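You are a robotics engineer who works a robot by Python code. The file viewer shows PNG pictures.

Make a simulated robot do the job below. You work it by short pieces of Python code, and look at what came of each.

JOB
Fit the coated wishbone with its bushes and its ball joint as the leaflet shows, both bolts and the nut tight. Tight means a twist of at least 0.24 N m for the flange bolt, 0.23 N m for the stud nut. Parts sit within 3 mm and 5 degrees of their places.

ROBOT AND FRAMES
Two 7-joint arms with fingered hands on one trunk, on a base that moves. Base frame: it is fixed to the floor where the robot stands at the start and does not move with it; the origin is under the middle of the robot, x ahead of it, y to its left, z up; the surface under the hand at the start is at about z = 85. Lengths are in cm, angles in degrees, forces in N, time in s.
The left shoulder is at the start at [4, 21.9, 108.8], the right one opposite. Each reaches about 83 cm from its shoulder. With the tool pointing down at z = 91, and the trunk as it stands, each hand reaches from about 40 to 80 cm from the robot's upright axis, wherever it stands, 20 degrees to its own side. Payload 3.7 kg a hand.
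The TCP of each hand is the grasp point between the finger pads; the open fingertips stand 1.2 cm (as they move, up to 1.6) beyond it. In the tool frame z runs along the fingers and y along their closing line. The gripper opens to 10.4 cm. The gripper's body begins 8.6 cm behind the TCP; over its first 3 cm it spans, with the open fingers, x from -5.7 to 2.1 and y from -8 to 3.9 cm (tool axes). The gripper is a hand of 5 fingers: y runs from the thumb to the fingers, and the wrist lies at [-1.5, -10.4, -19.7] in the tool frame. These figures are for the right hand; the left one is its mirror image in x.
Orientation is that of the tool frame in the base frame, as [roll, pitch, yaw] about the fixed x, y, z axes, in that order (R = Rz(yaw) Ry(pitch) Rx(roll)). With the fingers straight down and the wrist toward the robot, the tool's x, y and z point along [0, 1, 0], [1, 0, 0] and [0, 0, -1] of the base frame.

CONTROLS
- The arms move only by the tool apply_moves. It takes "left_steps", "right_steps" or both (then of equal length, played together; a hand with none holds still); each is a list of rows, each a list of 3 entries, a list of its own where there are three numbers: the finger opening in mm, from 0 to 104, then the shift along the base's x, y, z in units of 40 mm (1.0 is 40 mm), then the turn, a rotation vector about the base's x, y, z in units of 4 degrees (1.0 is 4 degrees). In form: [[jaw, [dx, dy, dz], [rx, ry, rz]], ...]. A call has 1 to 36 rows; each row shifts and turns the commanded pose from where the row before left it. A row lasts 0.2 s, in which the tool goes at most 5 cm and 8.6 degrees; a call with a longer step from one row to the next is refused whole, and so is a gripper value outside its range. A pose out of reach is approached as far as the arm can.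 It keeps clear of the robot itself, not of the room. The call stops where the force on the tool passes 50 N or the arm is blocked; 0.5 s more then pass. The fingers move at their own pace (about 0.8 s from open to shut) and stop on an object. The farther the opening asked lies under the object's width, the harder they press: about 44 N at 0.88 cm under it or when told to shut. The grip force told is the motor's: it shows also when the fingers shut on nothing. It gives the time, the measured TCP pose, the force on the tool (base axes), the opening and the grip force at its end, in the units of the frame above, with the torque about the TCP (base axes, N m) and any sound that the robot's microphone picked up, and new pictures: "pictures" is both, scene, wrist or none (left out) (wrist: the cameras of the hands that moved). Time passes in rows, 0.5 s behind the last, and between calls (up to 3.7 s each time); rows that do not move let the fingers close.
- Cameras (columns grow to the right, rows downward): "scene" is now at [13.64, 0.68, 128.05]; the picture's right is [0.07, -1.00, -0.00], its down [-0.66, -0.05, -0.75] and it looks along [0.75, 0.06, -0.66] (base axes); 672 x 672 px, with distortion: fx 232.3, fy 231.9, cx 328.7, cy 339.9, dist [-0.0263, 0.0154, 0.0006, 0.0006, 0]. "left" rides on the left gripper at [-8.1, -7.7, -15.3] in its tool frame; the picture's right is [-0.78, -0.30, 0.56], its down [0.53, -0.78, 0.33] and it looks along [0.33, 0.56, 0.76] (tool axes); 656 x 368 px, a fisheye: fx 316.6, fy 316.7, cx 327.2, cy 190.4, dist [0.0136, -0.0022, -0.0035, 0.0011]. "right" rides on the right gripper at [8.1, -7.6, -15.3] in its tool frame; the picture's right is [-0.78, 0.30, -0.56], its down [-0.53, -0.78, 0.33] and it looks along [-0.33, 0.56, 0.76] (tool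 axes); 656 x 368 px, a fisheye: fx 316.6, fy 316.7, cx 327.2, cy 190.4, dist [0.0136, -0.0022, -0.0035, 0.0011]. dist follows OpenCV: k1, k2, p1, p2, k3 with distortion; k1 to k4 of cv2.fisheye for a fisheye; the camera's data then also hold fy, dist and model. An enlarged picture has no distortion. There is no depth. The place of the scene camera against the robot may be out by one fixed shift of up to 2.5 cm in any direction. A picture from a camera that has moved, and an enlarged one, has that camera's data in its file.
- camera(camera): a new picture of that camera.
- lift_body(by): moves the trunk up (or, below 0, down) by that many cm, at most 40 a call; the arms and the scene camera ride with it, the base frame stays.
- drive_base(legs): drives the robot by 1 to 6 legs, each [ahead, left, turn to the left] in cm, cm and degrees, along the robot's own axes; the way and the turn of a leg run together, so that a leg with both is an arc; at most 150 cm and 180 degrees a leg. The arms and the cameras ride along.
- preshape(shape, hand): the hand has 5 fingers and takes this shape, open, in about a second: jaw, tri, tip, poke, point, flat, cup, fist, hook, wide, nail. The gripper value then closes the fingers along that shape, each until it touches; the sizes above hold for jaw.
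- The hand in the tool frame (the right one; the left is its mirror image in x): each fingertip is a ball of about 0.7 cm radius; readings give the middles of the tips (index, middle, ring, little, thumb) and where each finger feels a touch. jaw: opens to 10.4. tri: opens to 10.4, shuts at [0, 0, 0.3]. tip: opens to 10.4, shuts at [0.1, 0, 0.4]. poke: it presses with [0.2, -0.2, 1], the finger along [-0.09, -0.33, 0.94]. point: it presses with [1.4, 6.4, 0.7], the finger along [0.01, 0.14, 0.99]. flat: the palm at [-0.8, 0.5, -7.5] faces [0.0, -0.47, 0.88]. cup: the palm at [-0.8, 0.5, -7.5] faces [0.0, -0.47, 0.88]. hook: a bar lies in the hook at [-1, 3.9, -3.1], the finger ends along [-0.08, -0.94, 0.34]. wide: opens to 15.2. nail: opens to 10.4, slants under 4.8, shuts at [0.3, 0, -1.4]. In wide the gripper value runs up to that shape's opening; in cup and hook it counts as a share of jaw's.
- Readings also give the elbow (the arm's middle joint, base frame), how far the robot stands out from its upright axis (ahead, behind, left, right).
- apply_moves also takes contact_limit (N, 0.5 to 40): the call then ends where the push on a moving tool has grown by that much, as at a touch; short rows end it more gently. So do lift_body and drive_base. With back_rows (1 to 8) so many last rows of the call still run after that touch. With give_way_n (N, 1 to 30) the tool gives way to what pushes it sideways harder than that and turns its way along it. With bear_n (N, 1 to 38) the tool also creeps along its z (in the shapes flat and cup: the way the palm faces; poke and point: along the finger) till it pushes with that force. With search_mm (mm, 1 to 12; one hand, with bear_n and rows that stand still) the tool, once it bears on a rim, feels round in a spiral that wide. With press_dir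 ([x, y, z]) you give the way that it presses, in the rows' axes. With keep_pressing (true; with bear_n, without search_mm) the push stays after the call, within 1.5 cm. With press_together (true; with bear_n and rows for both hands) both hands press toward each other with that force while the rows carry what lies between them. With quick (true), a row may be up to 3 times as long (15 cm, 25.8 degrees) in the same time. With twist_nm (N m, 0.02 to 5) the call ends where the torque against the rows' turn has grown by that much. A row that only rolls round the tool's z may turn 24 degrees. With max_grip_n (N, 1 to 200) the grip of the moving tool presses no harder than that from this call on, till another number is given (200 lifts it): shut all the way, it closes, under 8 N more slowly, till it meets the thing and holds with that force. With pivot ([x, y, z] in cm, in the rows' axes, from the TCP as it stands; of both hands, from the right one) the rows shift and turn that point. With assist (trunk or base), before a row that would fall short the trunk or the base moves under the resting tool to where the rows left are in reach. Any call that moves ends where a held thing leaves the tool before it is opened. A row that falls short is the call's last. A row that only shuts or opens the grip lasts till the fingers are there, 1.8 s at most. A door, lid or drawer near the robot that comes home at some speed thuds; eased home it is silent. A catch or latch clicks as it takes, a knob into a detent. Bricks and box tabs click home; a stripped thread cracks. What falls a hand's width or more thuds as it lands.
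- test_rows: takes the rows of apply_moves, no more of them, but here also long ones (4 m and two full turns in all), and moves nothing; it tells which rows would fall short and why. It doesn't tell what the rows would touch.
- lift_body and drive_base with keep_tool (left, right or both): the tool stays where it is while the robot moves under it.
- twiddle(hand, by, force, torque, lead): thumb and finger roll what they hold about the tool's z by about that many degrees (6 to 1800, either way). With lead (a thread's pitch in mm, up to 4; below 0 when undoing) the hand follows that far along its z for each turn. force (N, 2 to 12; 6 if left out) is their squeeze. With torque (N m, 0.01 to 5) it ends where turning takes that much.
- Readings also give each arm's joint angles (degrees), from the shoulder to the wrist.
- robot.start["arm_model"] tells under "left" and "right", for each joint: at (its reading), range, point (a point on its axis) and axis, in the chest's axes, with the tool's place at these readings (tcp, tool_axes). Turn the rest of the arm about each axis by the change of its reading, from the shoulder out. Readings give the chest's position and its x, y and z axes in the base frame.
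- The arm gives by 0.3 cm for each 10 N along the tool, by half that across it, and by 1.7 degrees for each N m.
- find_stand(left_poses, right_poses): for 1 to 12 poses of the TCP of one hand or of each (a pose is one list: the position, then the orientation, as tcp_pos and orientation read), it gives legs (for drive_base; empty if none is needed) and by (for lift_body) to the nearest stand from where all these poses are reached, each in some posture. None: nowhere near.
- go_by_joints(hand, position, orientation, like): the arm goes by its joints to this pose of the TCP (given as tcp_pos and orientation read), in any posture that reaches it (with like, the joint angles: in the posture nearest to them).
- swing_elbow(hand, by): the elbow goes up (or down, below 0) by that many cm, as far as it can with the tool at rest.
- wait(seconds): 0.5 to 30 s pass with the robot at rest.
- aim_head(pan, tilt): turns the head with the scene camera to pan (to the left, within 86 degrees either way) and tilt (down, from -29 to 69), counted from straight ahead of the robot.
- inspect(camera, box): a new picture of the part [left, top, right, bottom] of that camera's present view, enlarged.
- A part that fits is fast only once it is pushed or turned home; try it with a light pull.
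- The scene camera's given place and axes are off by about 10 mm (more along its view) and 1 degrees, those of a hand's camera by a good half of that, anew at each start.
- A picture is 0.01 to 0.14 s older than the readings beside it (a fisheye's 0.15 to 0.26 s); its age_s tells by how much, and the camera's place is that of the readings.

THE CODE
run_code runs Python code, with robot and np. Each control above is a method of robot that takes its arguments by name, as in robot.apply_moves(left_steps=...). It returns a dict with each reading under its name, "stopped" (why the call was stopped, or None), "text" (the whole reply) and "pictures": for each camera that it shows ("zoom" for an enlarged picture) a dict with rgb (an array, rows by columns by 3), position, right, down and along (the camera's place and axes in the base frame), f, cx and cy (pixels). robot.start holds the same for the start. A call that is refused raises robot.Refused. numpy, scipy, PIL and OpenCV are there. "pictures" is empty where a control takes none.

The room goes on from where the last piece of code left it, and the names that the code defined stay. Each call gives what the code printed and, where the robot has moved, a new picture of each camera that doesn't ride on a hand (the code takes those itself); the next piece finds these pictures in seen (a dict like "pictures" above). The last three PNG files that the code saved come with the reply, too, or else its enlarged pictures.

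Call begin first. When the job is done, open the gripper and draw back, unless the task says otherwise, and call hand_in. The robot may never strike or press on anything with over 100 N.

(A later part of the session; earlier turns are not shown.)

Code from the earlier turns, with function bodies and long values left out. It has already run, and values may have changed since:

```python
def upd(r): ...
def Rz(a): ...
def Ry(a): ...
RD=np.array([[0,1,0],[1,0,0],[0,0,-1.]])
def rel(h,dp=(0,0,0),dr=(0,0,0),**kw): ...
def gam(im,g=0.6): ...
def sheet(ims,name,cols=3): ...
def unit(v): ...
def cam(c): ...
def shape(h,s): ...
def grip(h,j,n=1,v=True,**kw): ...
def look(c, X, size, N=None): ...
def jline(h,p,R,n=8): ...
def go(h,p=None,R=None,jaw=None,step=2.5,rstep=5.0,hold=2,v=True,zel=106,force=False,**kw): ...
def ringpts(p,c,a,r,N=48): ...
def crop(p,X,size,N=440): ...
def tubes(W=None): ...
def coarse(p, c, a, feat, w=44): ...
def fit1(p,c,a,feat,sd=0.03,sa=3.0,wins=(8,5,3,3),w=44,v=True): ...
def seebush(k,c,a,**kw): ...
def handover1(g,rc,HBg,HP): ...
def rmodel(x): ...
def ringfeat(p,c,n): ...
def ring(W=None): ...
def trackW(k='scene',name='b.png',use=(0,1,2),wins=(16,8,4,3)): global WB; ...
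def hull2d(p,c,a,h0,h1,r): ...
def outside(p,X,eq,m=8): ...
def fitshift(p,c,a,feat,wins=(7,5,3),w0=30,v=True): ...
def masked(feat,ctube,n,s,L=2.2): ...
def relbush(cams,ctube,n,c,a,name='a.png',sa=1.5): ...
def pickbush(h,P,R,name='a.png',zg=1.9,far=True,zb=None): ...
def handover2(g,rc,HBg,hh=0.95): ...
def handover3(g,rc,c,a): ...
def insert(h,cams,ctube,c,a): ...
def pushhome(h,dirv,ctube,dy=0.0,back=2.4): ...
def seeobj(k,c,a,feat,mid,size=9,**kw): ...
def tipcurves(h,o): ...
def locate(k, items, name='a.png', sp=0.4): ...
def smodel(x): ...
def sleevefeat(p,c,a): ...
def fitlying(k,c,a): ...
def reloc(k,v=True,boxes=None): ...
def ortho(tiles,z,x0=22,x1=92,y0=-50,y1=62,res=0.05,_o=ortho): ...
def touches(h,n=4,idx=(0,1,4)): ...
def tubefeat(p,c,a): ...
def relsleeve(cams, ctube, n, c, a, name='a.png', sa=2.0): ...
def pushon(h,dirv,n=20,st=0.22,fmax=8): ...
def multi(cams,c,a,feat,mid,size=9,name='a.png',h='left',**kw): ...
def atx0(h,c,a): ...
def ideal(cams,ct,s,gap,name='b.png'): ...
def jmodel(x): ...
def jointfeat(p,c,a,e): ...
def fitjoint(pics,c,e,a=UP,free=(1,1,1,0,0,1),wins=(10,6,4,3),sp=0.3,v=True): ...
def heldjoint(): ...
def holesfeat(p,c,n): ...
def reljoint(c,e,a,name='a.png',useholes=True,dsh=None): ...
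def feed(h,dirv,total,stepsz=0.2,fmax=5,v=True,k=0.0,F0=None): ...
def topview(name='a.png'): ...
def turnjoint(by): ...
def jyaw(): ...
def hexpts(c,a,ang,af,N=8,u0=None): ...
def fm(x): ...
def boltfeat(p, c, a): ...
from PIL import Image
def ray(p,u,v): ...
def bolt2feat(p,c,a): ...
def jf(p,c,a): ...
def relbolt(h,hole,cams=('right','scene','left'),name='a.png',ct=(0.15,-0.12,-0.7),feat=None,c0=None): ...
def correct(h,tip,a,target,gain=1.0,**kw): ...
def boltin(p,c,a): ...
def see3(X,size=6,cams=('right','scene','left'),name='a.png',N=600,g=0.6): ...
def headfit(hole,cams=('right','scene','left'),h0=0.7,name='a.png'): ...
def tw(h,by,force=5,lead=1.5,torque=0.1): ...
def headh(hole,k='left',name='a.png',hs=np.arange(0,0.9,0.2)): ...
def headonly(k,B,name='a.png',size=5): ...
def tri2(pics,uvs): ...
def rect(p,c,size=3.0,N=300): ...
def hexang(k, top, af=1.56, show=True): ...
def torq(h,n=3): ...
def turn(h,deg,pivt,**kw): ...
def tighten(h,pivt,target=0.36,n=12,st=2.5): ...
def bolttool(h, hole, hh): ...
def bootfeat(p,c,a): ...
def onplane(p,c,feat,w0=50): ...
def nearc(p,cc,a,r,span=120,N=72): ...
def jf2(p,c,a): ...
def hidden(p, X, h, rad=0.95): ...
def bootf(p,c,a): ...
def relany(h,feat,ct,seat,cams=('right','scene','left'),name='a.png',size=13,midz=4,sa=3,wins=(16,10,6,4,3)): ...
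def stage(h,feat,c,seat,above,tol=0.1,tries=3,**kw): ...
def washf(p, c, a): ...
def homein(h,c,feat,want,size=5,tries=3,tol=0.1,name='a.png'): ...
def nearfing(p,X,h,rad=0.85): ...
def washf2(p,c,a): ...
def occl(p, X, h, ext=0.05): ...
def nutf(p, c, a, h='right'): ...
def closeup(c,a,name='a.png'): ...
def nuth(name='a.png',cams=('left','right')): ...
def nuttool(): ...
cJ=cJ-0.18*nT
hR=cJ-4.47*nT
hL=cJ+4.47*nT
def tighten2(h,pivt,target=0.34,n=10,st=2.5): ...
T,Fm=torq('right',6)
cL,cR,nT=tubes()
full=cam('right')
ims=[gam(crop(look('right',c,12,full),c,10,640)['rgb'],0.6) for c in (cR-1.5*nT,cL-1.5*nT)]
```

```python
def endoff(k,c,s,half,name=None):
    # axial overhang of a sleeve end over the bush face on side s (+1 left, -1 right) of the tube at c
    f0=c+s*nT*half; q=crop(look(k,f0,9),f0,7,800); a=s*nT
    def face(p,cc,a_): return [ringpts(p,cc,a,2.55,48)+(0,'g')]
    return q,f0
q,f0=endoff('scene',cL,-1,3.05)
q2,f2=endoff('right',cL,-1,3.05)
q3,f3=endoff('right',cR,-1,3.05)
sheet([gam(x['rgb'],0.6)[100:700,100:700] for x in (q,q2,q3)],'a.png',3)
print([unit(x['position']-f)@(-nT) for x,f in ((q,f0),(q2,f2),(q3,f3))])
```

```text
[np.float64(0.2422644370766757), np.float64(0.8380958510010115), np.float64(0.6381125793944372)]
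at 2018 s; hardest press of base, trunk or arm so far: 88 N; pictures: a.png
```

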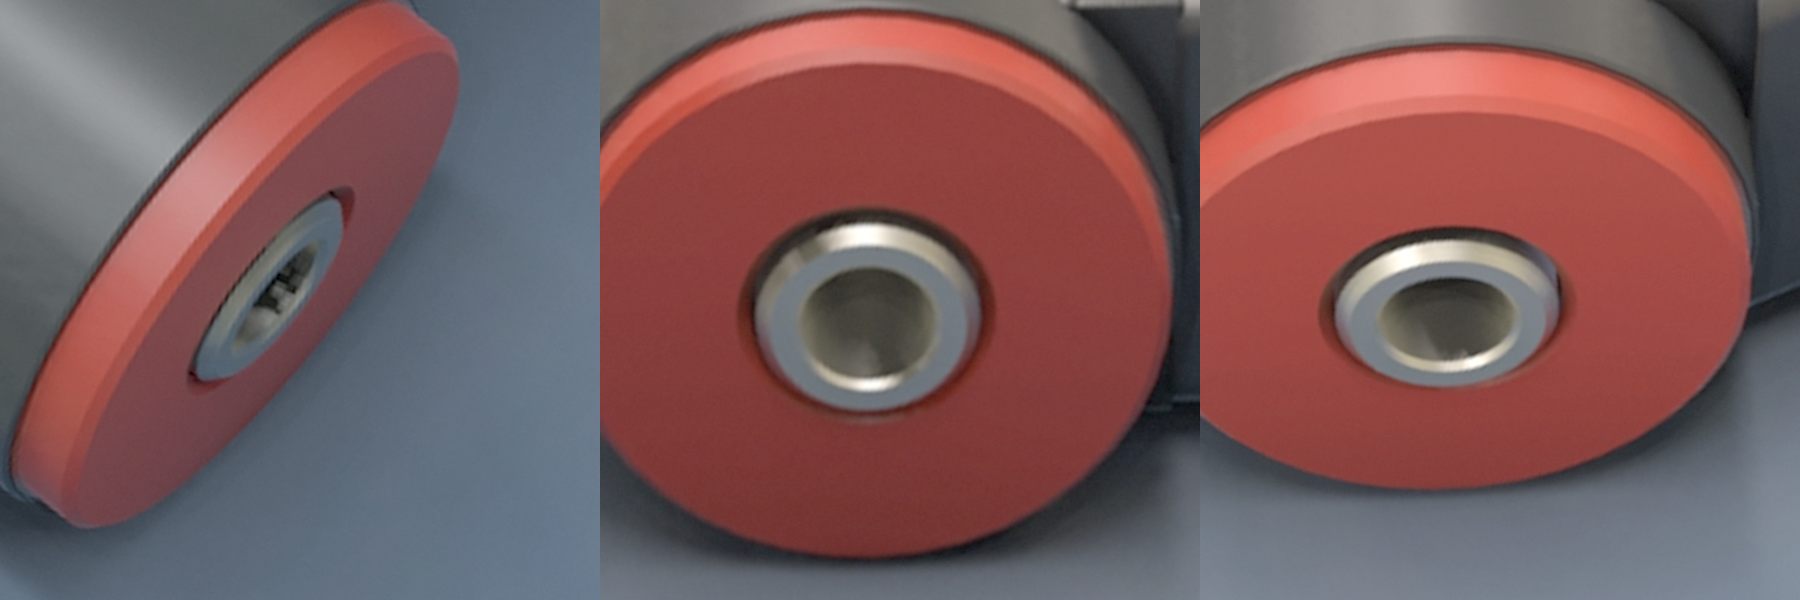

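```python
pl_=np.array([52,30,105.]); Rl_=Rz(-25)@Ry(-10)@RD
J=jline('left',pl_,Rl_,n=5); print(J)
assert J[:,5].max()<-22
go('left',pl_,Rl_,force=True)
go('right',np.array([46,-28,105.]),Rz(25)@Ry(-5)@RD)
shape('left','jaw'); shape('right','jaw')
grip('left',90,max_grip_n=200); grip('right',90,max_grip_n=200)
r=robot.wait(seconds=2); upd(r); print(r['text'])
ps=cam('scene')
mid=np.array([57,6,88.])
Image.fromarray(gam(crop(look('scene',mid,56,ps),mid,50,900)['rgb'],0.75)).save('a.png')
Lf=np.array([79,41,97.]); Image.fromarray(gam(crop(look('scene',Lf,46,ps),Lf,42,900)['rgb'],1.0)).save('b.png')
```

```text
[[ 56.02  76.79 -61.41 110.8   96.05 -26.1  -15.77   0.01   0.12 116.54]
 [ 57.64  80.08 -61.08 115.55  87.29 -30.56  -3.07   0.01   0.08 117.72]
 [ 59.15  82.9  -60.21 119.7   82.18 -36.16   6.04   0.01   0.05 118.71]
 [ 60.74  85.28 -59.09 123.27  79.66 -42.41  12.65   0.     0.03 119.54]
 [ 62.41  87.22 -57.74 126.29  78.84 -49.08  17.65   0.     0.02 120.2 ]]
L p [52.1, 29.76, 104.93] o [170.3, -0.1, 65.0] F [-0.45, 0.23, -0.1] T [0.01, -0.01, -0.02] open 2.04 grip 0.1 q [64, 87, -59, 126, 78, -50, 19] elb 120
R p [45.91, -27.79, 104.94] o [175.3, 0.0, 115.4] F [0.12, -0.25, 0.36] T [0.01, 0.02, 0.0] open 3.2 grip 0.1 q [82, 94, -75, 138, 80, -55, 24] elb 121
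L p [52.08, 29.73, 104.94] o [170.3, -0.1, 65.0] F [-0.17, 0.24, 0.02] T [-0.04, 0.03, -0.01] open 9.0 grip 0.0 q [64, 87, -59, 126, 78, -50, 18] elb 120
   tips [[-0.55, 5.16, 0.47], [1.12, 5.15, 0.43], [2.73, 5.27, 0.11], [4.3, 5.1, -1.58], [0.01, -5.14, 0.33]]
R p [45.92, -27.79, 104.94] o [175.3, 0.0, 115.5] F [0.08, -0.16, -0.11] T [-0.05, 0.0, -0.03] open 8.91 grip 0.0 q [82, 94, -75, 138, 80, -55, 24] elb 121
   tips [[0.52, 5.05, 0.4], [-1.14, 5.17, 0.35], [-2.69, 5.35, -0.09], [-4.16, 5.32, -1.71], [-0.03, -5.03, 0.3]]
time_s: 2030.3
left_tcp_pos: [52.08, 29.73, 104.94]
left_orientation: [170.3, -0.1, 65.0]
left_ft_force: [1.3, 0.5, -0.4]
left_mean force: [-0.15, 0.09, -0.21]
left_ft_torque: [0.0, -0.02, 0.01]
left_opening: 9.07
left_grip_force: 0.1
left_shape: jaw
left_fingertips: [[-0.54, 5.26, 0.39], [1.12, 5.15, 0.43], [2.73, 5.27, 0.11], [4.3, 5.1, -1.58], [-0.09, -5.25, 0.3]]
left_joint angles: [64.4, 86.6, -59.3, 126.4, 78.3, -49.9, 18.5]
left_elbow: [16.28, 53.7, 119.99]
right_tcp_pos: [45.92, -27.79, 104.94]
right_orientation: [175.3, 0.0, 115.5]
right_ft_force: [-1.0, 0.2, 0.5]
right_mean force: [-0.04, -0.1, -0.14]
right_ft_torque: [0.01, 0.0, -0.04]
right_opening: 9.01
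right_grip_force: 0.0
right_shape: jaw
right_fingertips: [[0.59, 5.15, 0.41], [-1.14, 5.17, 0.35], [-2.69, 5.35, -0.09], [-4.16, 5.32, -1.71], [0.09, -5.31, 0.27]]
right_joint angles: [82.4, 93.8, -75.2, 137.8, 80.1, -55.4, 23.7]
right_elbow: [13.39, -53.54, 121.33]
trunk travel left (down, up): [-44.4, 2.8]
robot x, y, heading: [9.15, -0.1, 0.4]
stands out: [50.5, 31.2, 60.2, 60.4]
chest position: [9.14, 0.08, 120.77]
chest axes: [[1.0, 0.0079, -0.0007], [-0.0079, 1.0, 0.0], [0.0007, 0.0, 1.0]]
head pan, tilt: [4.2, 41.0]
hardest press of base, trunk or arm so far: 88 N
stops so far: 1
at 2030 s; hardest press of base, trunk or arm so far: 88 N; pictures: scene, a.png, b.png
```

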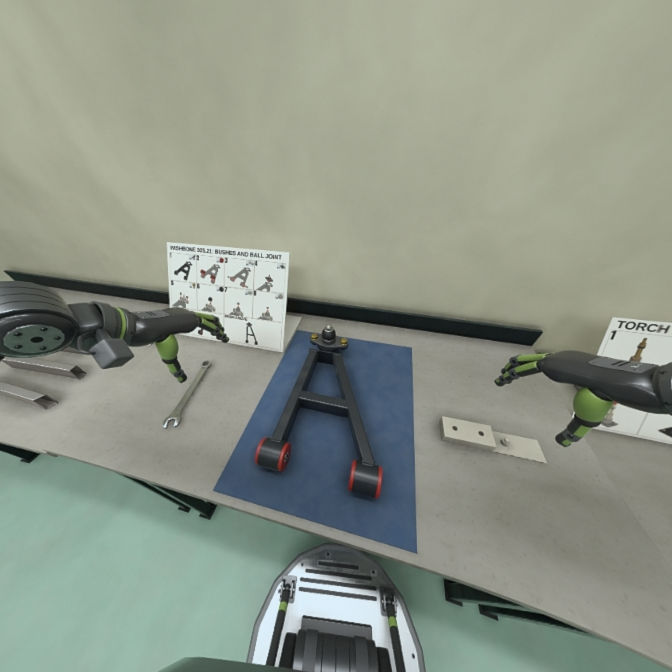

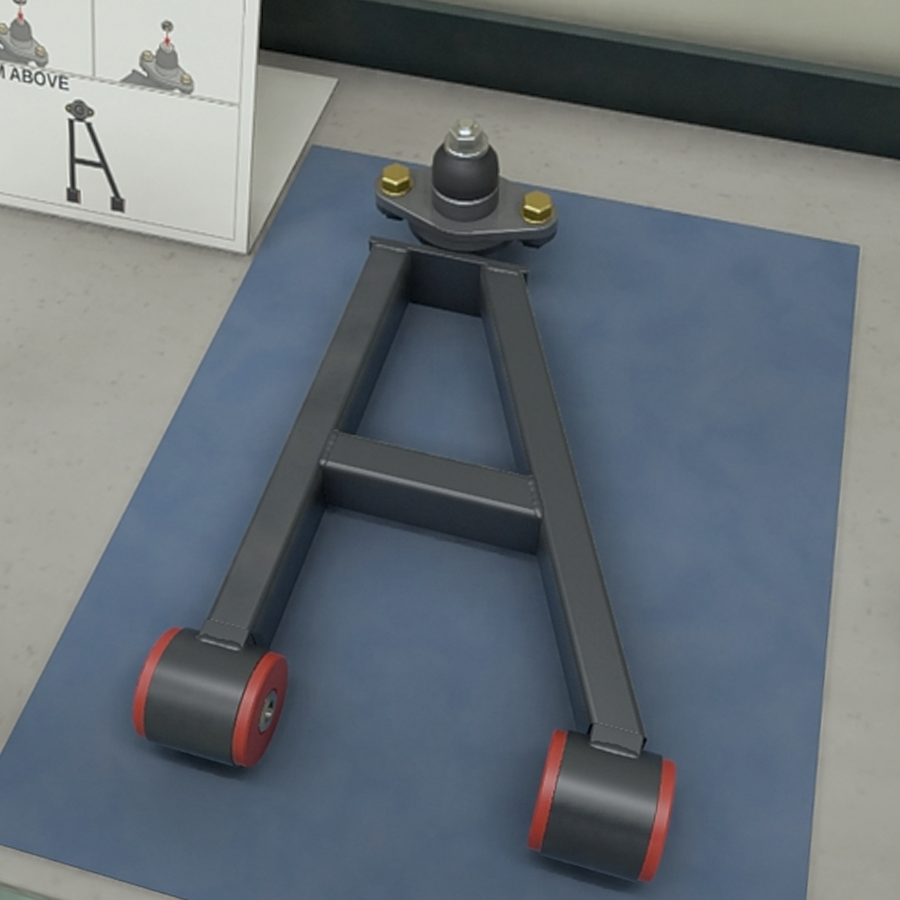

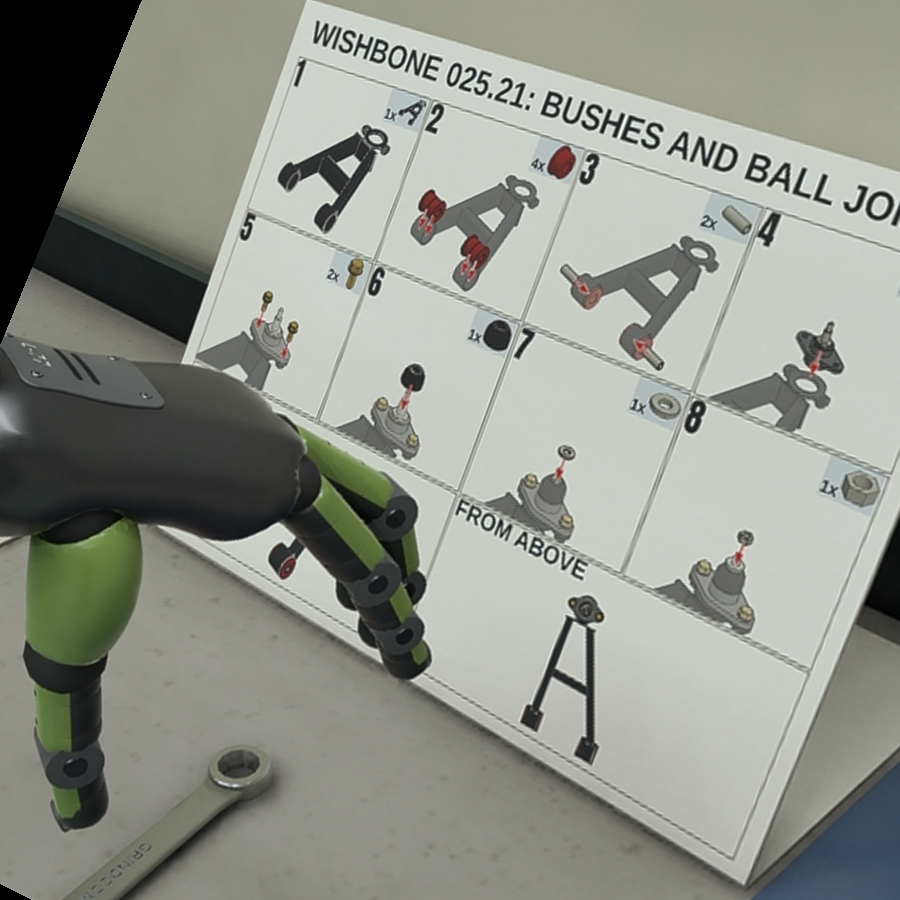

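Request:
hand_in()

```text
Handed in.
```

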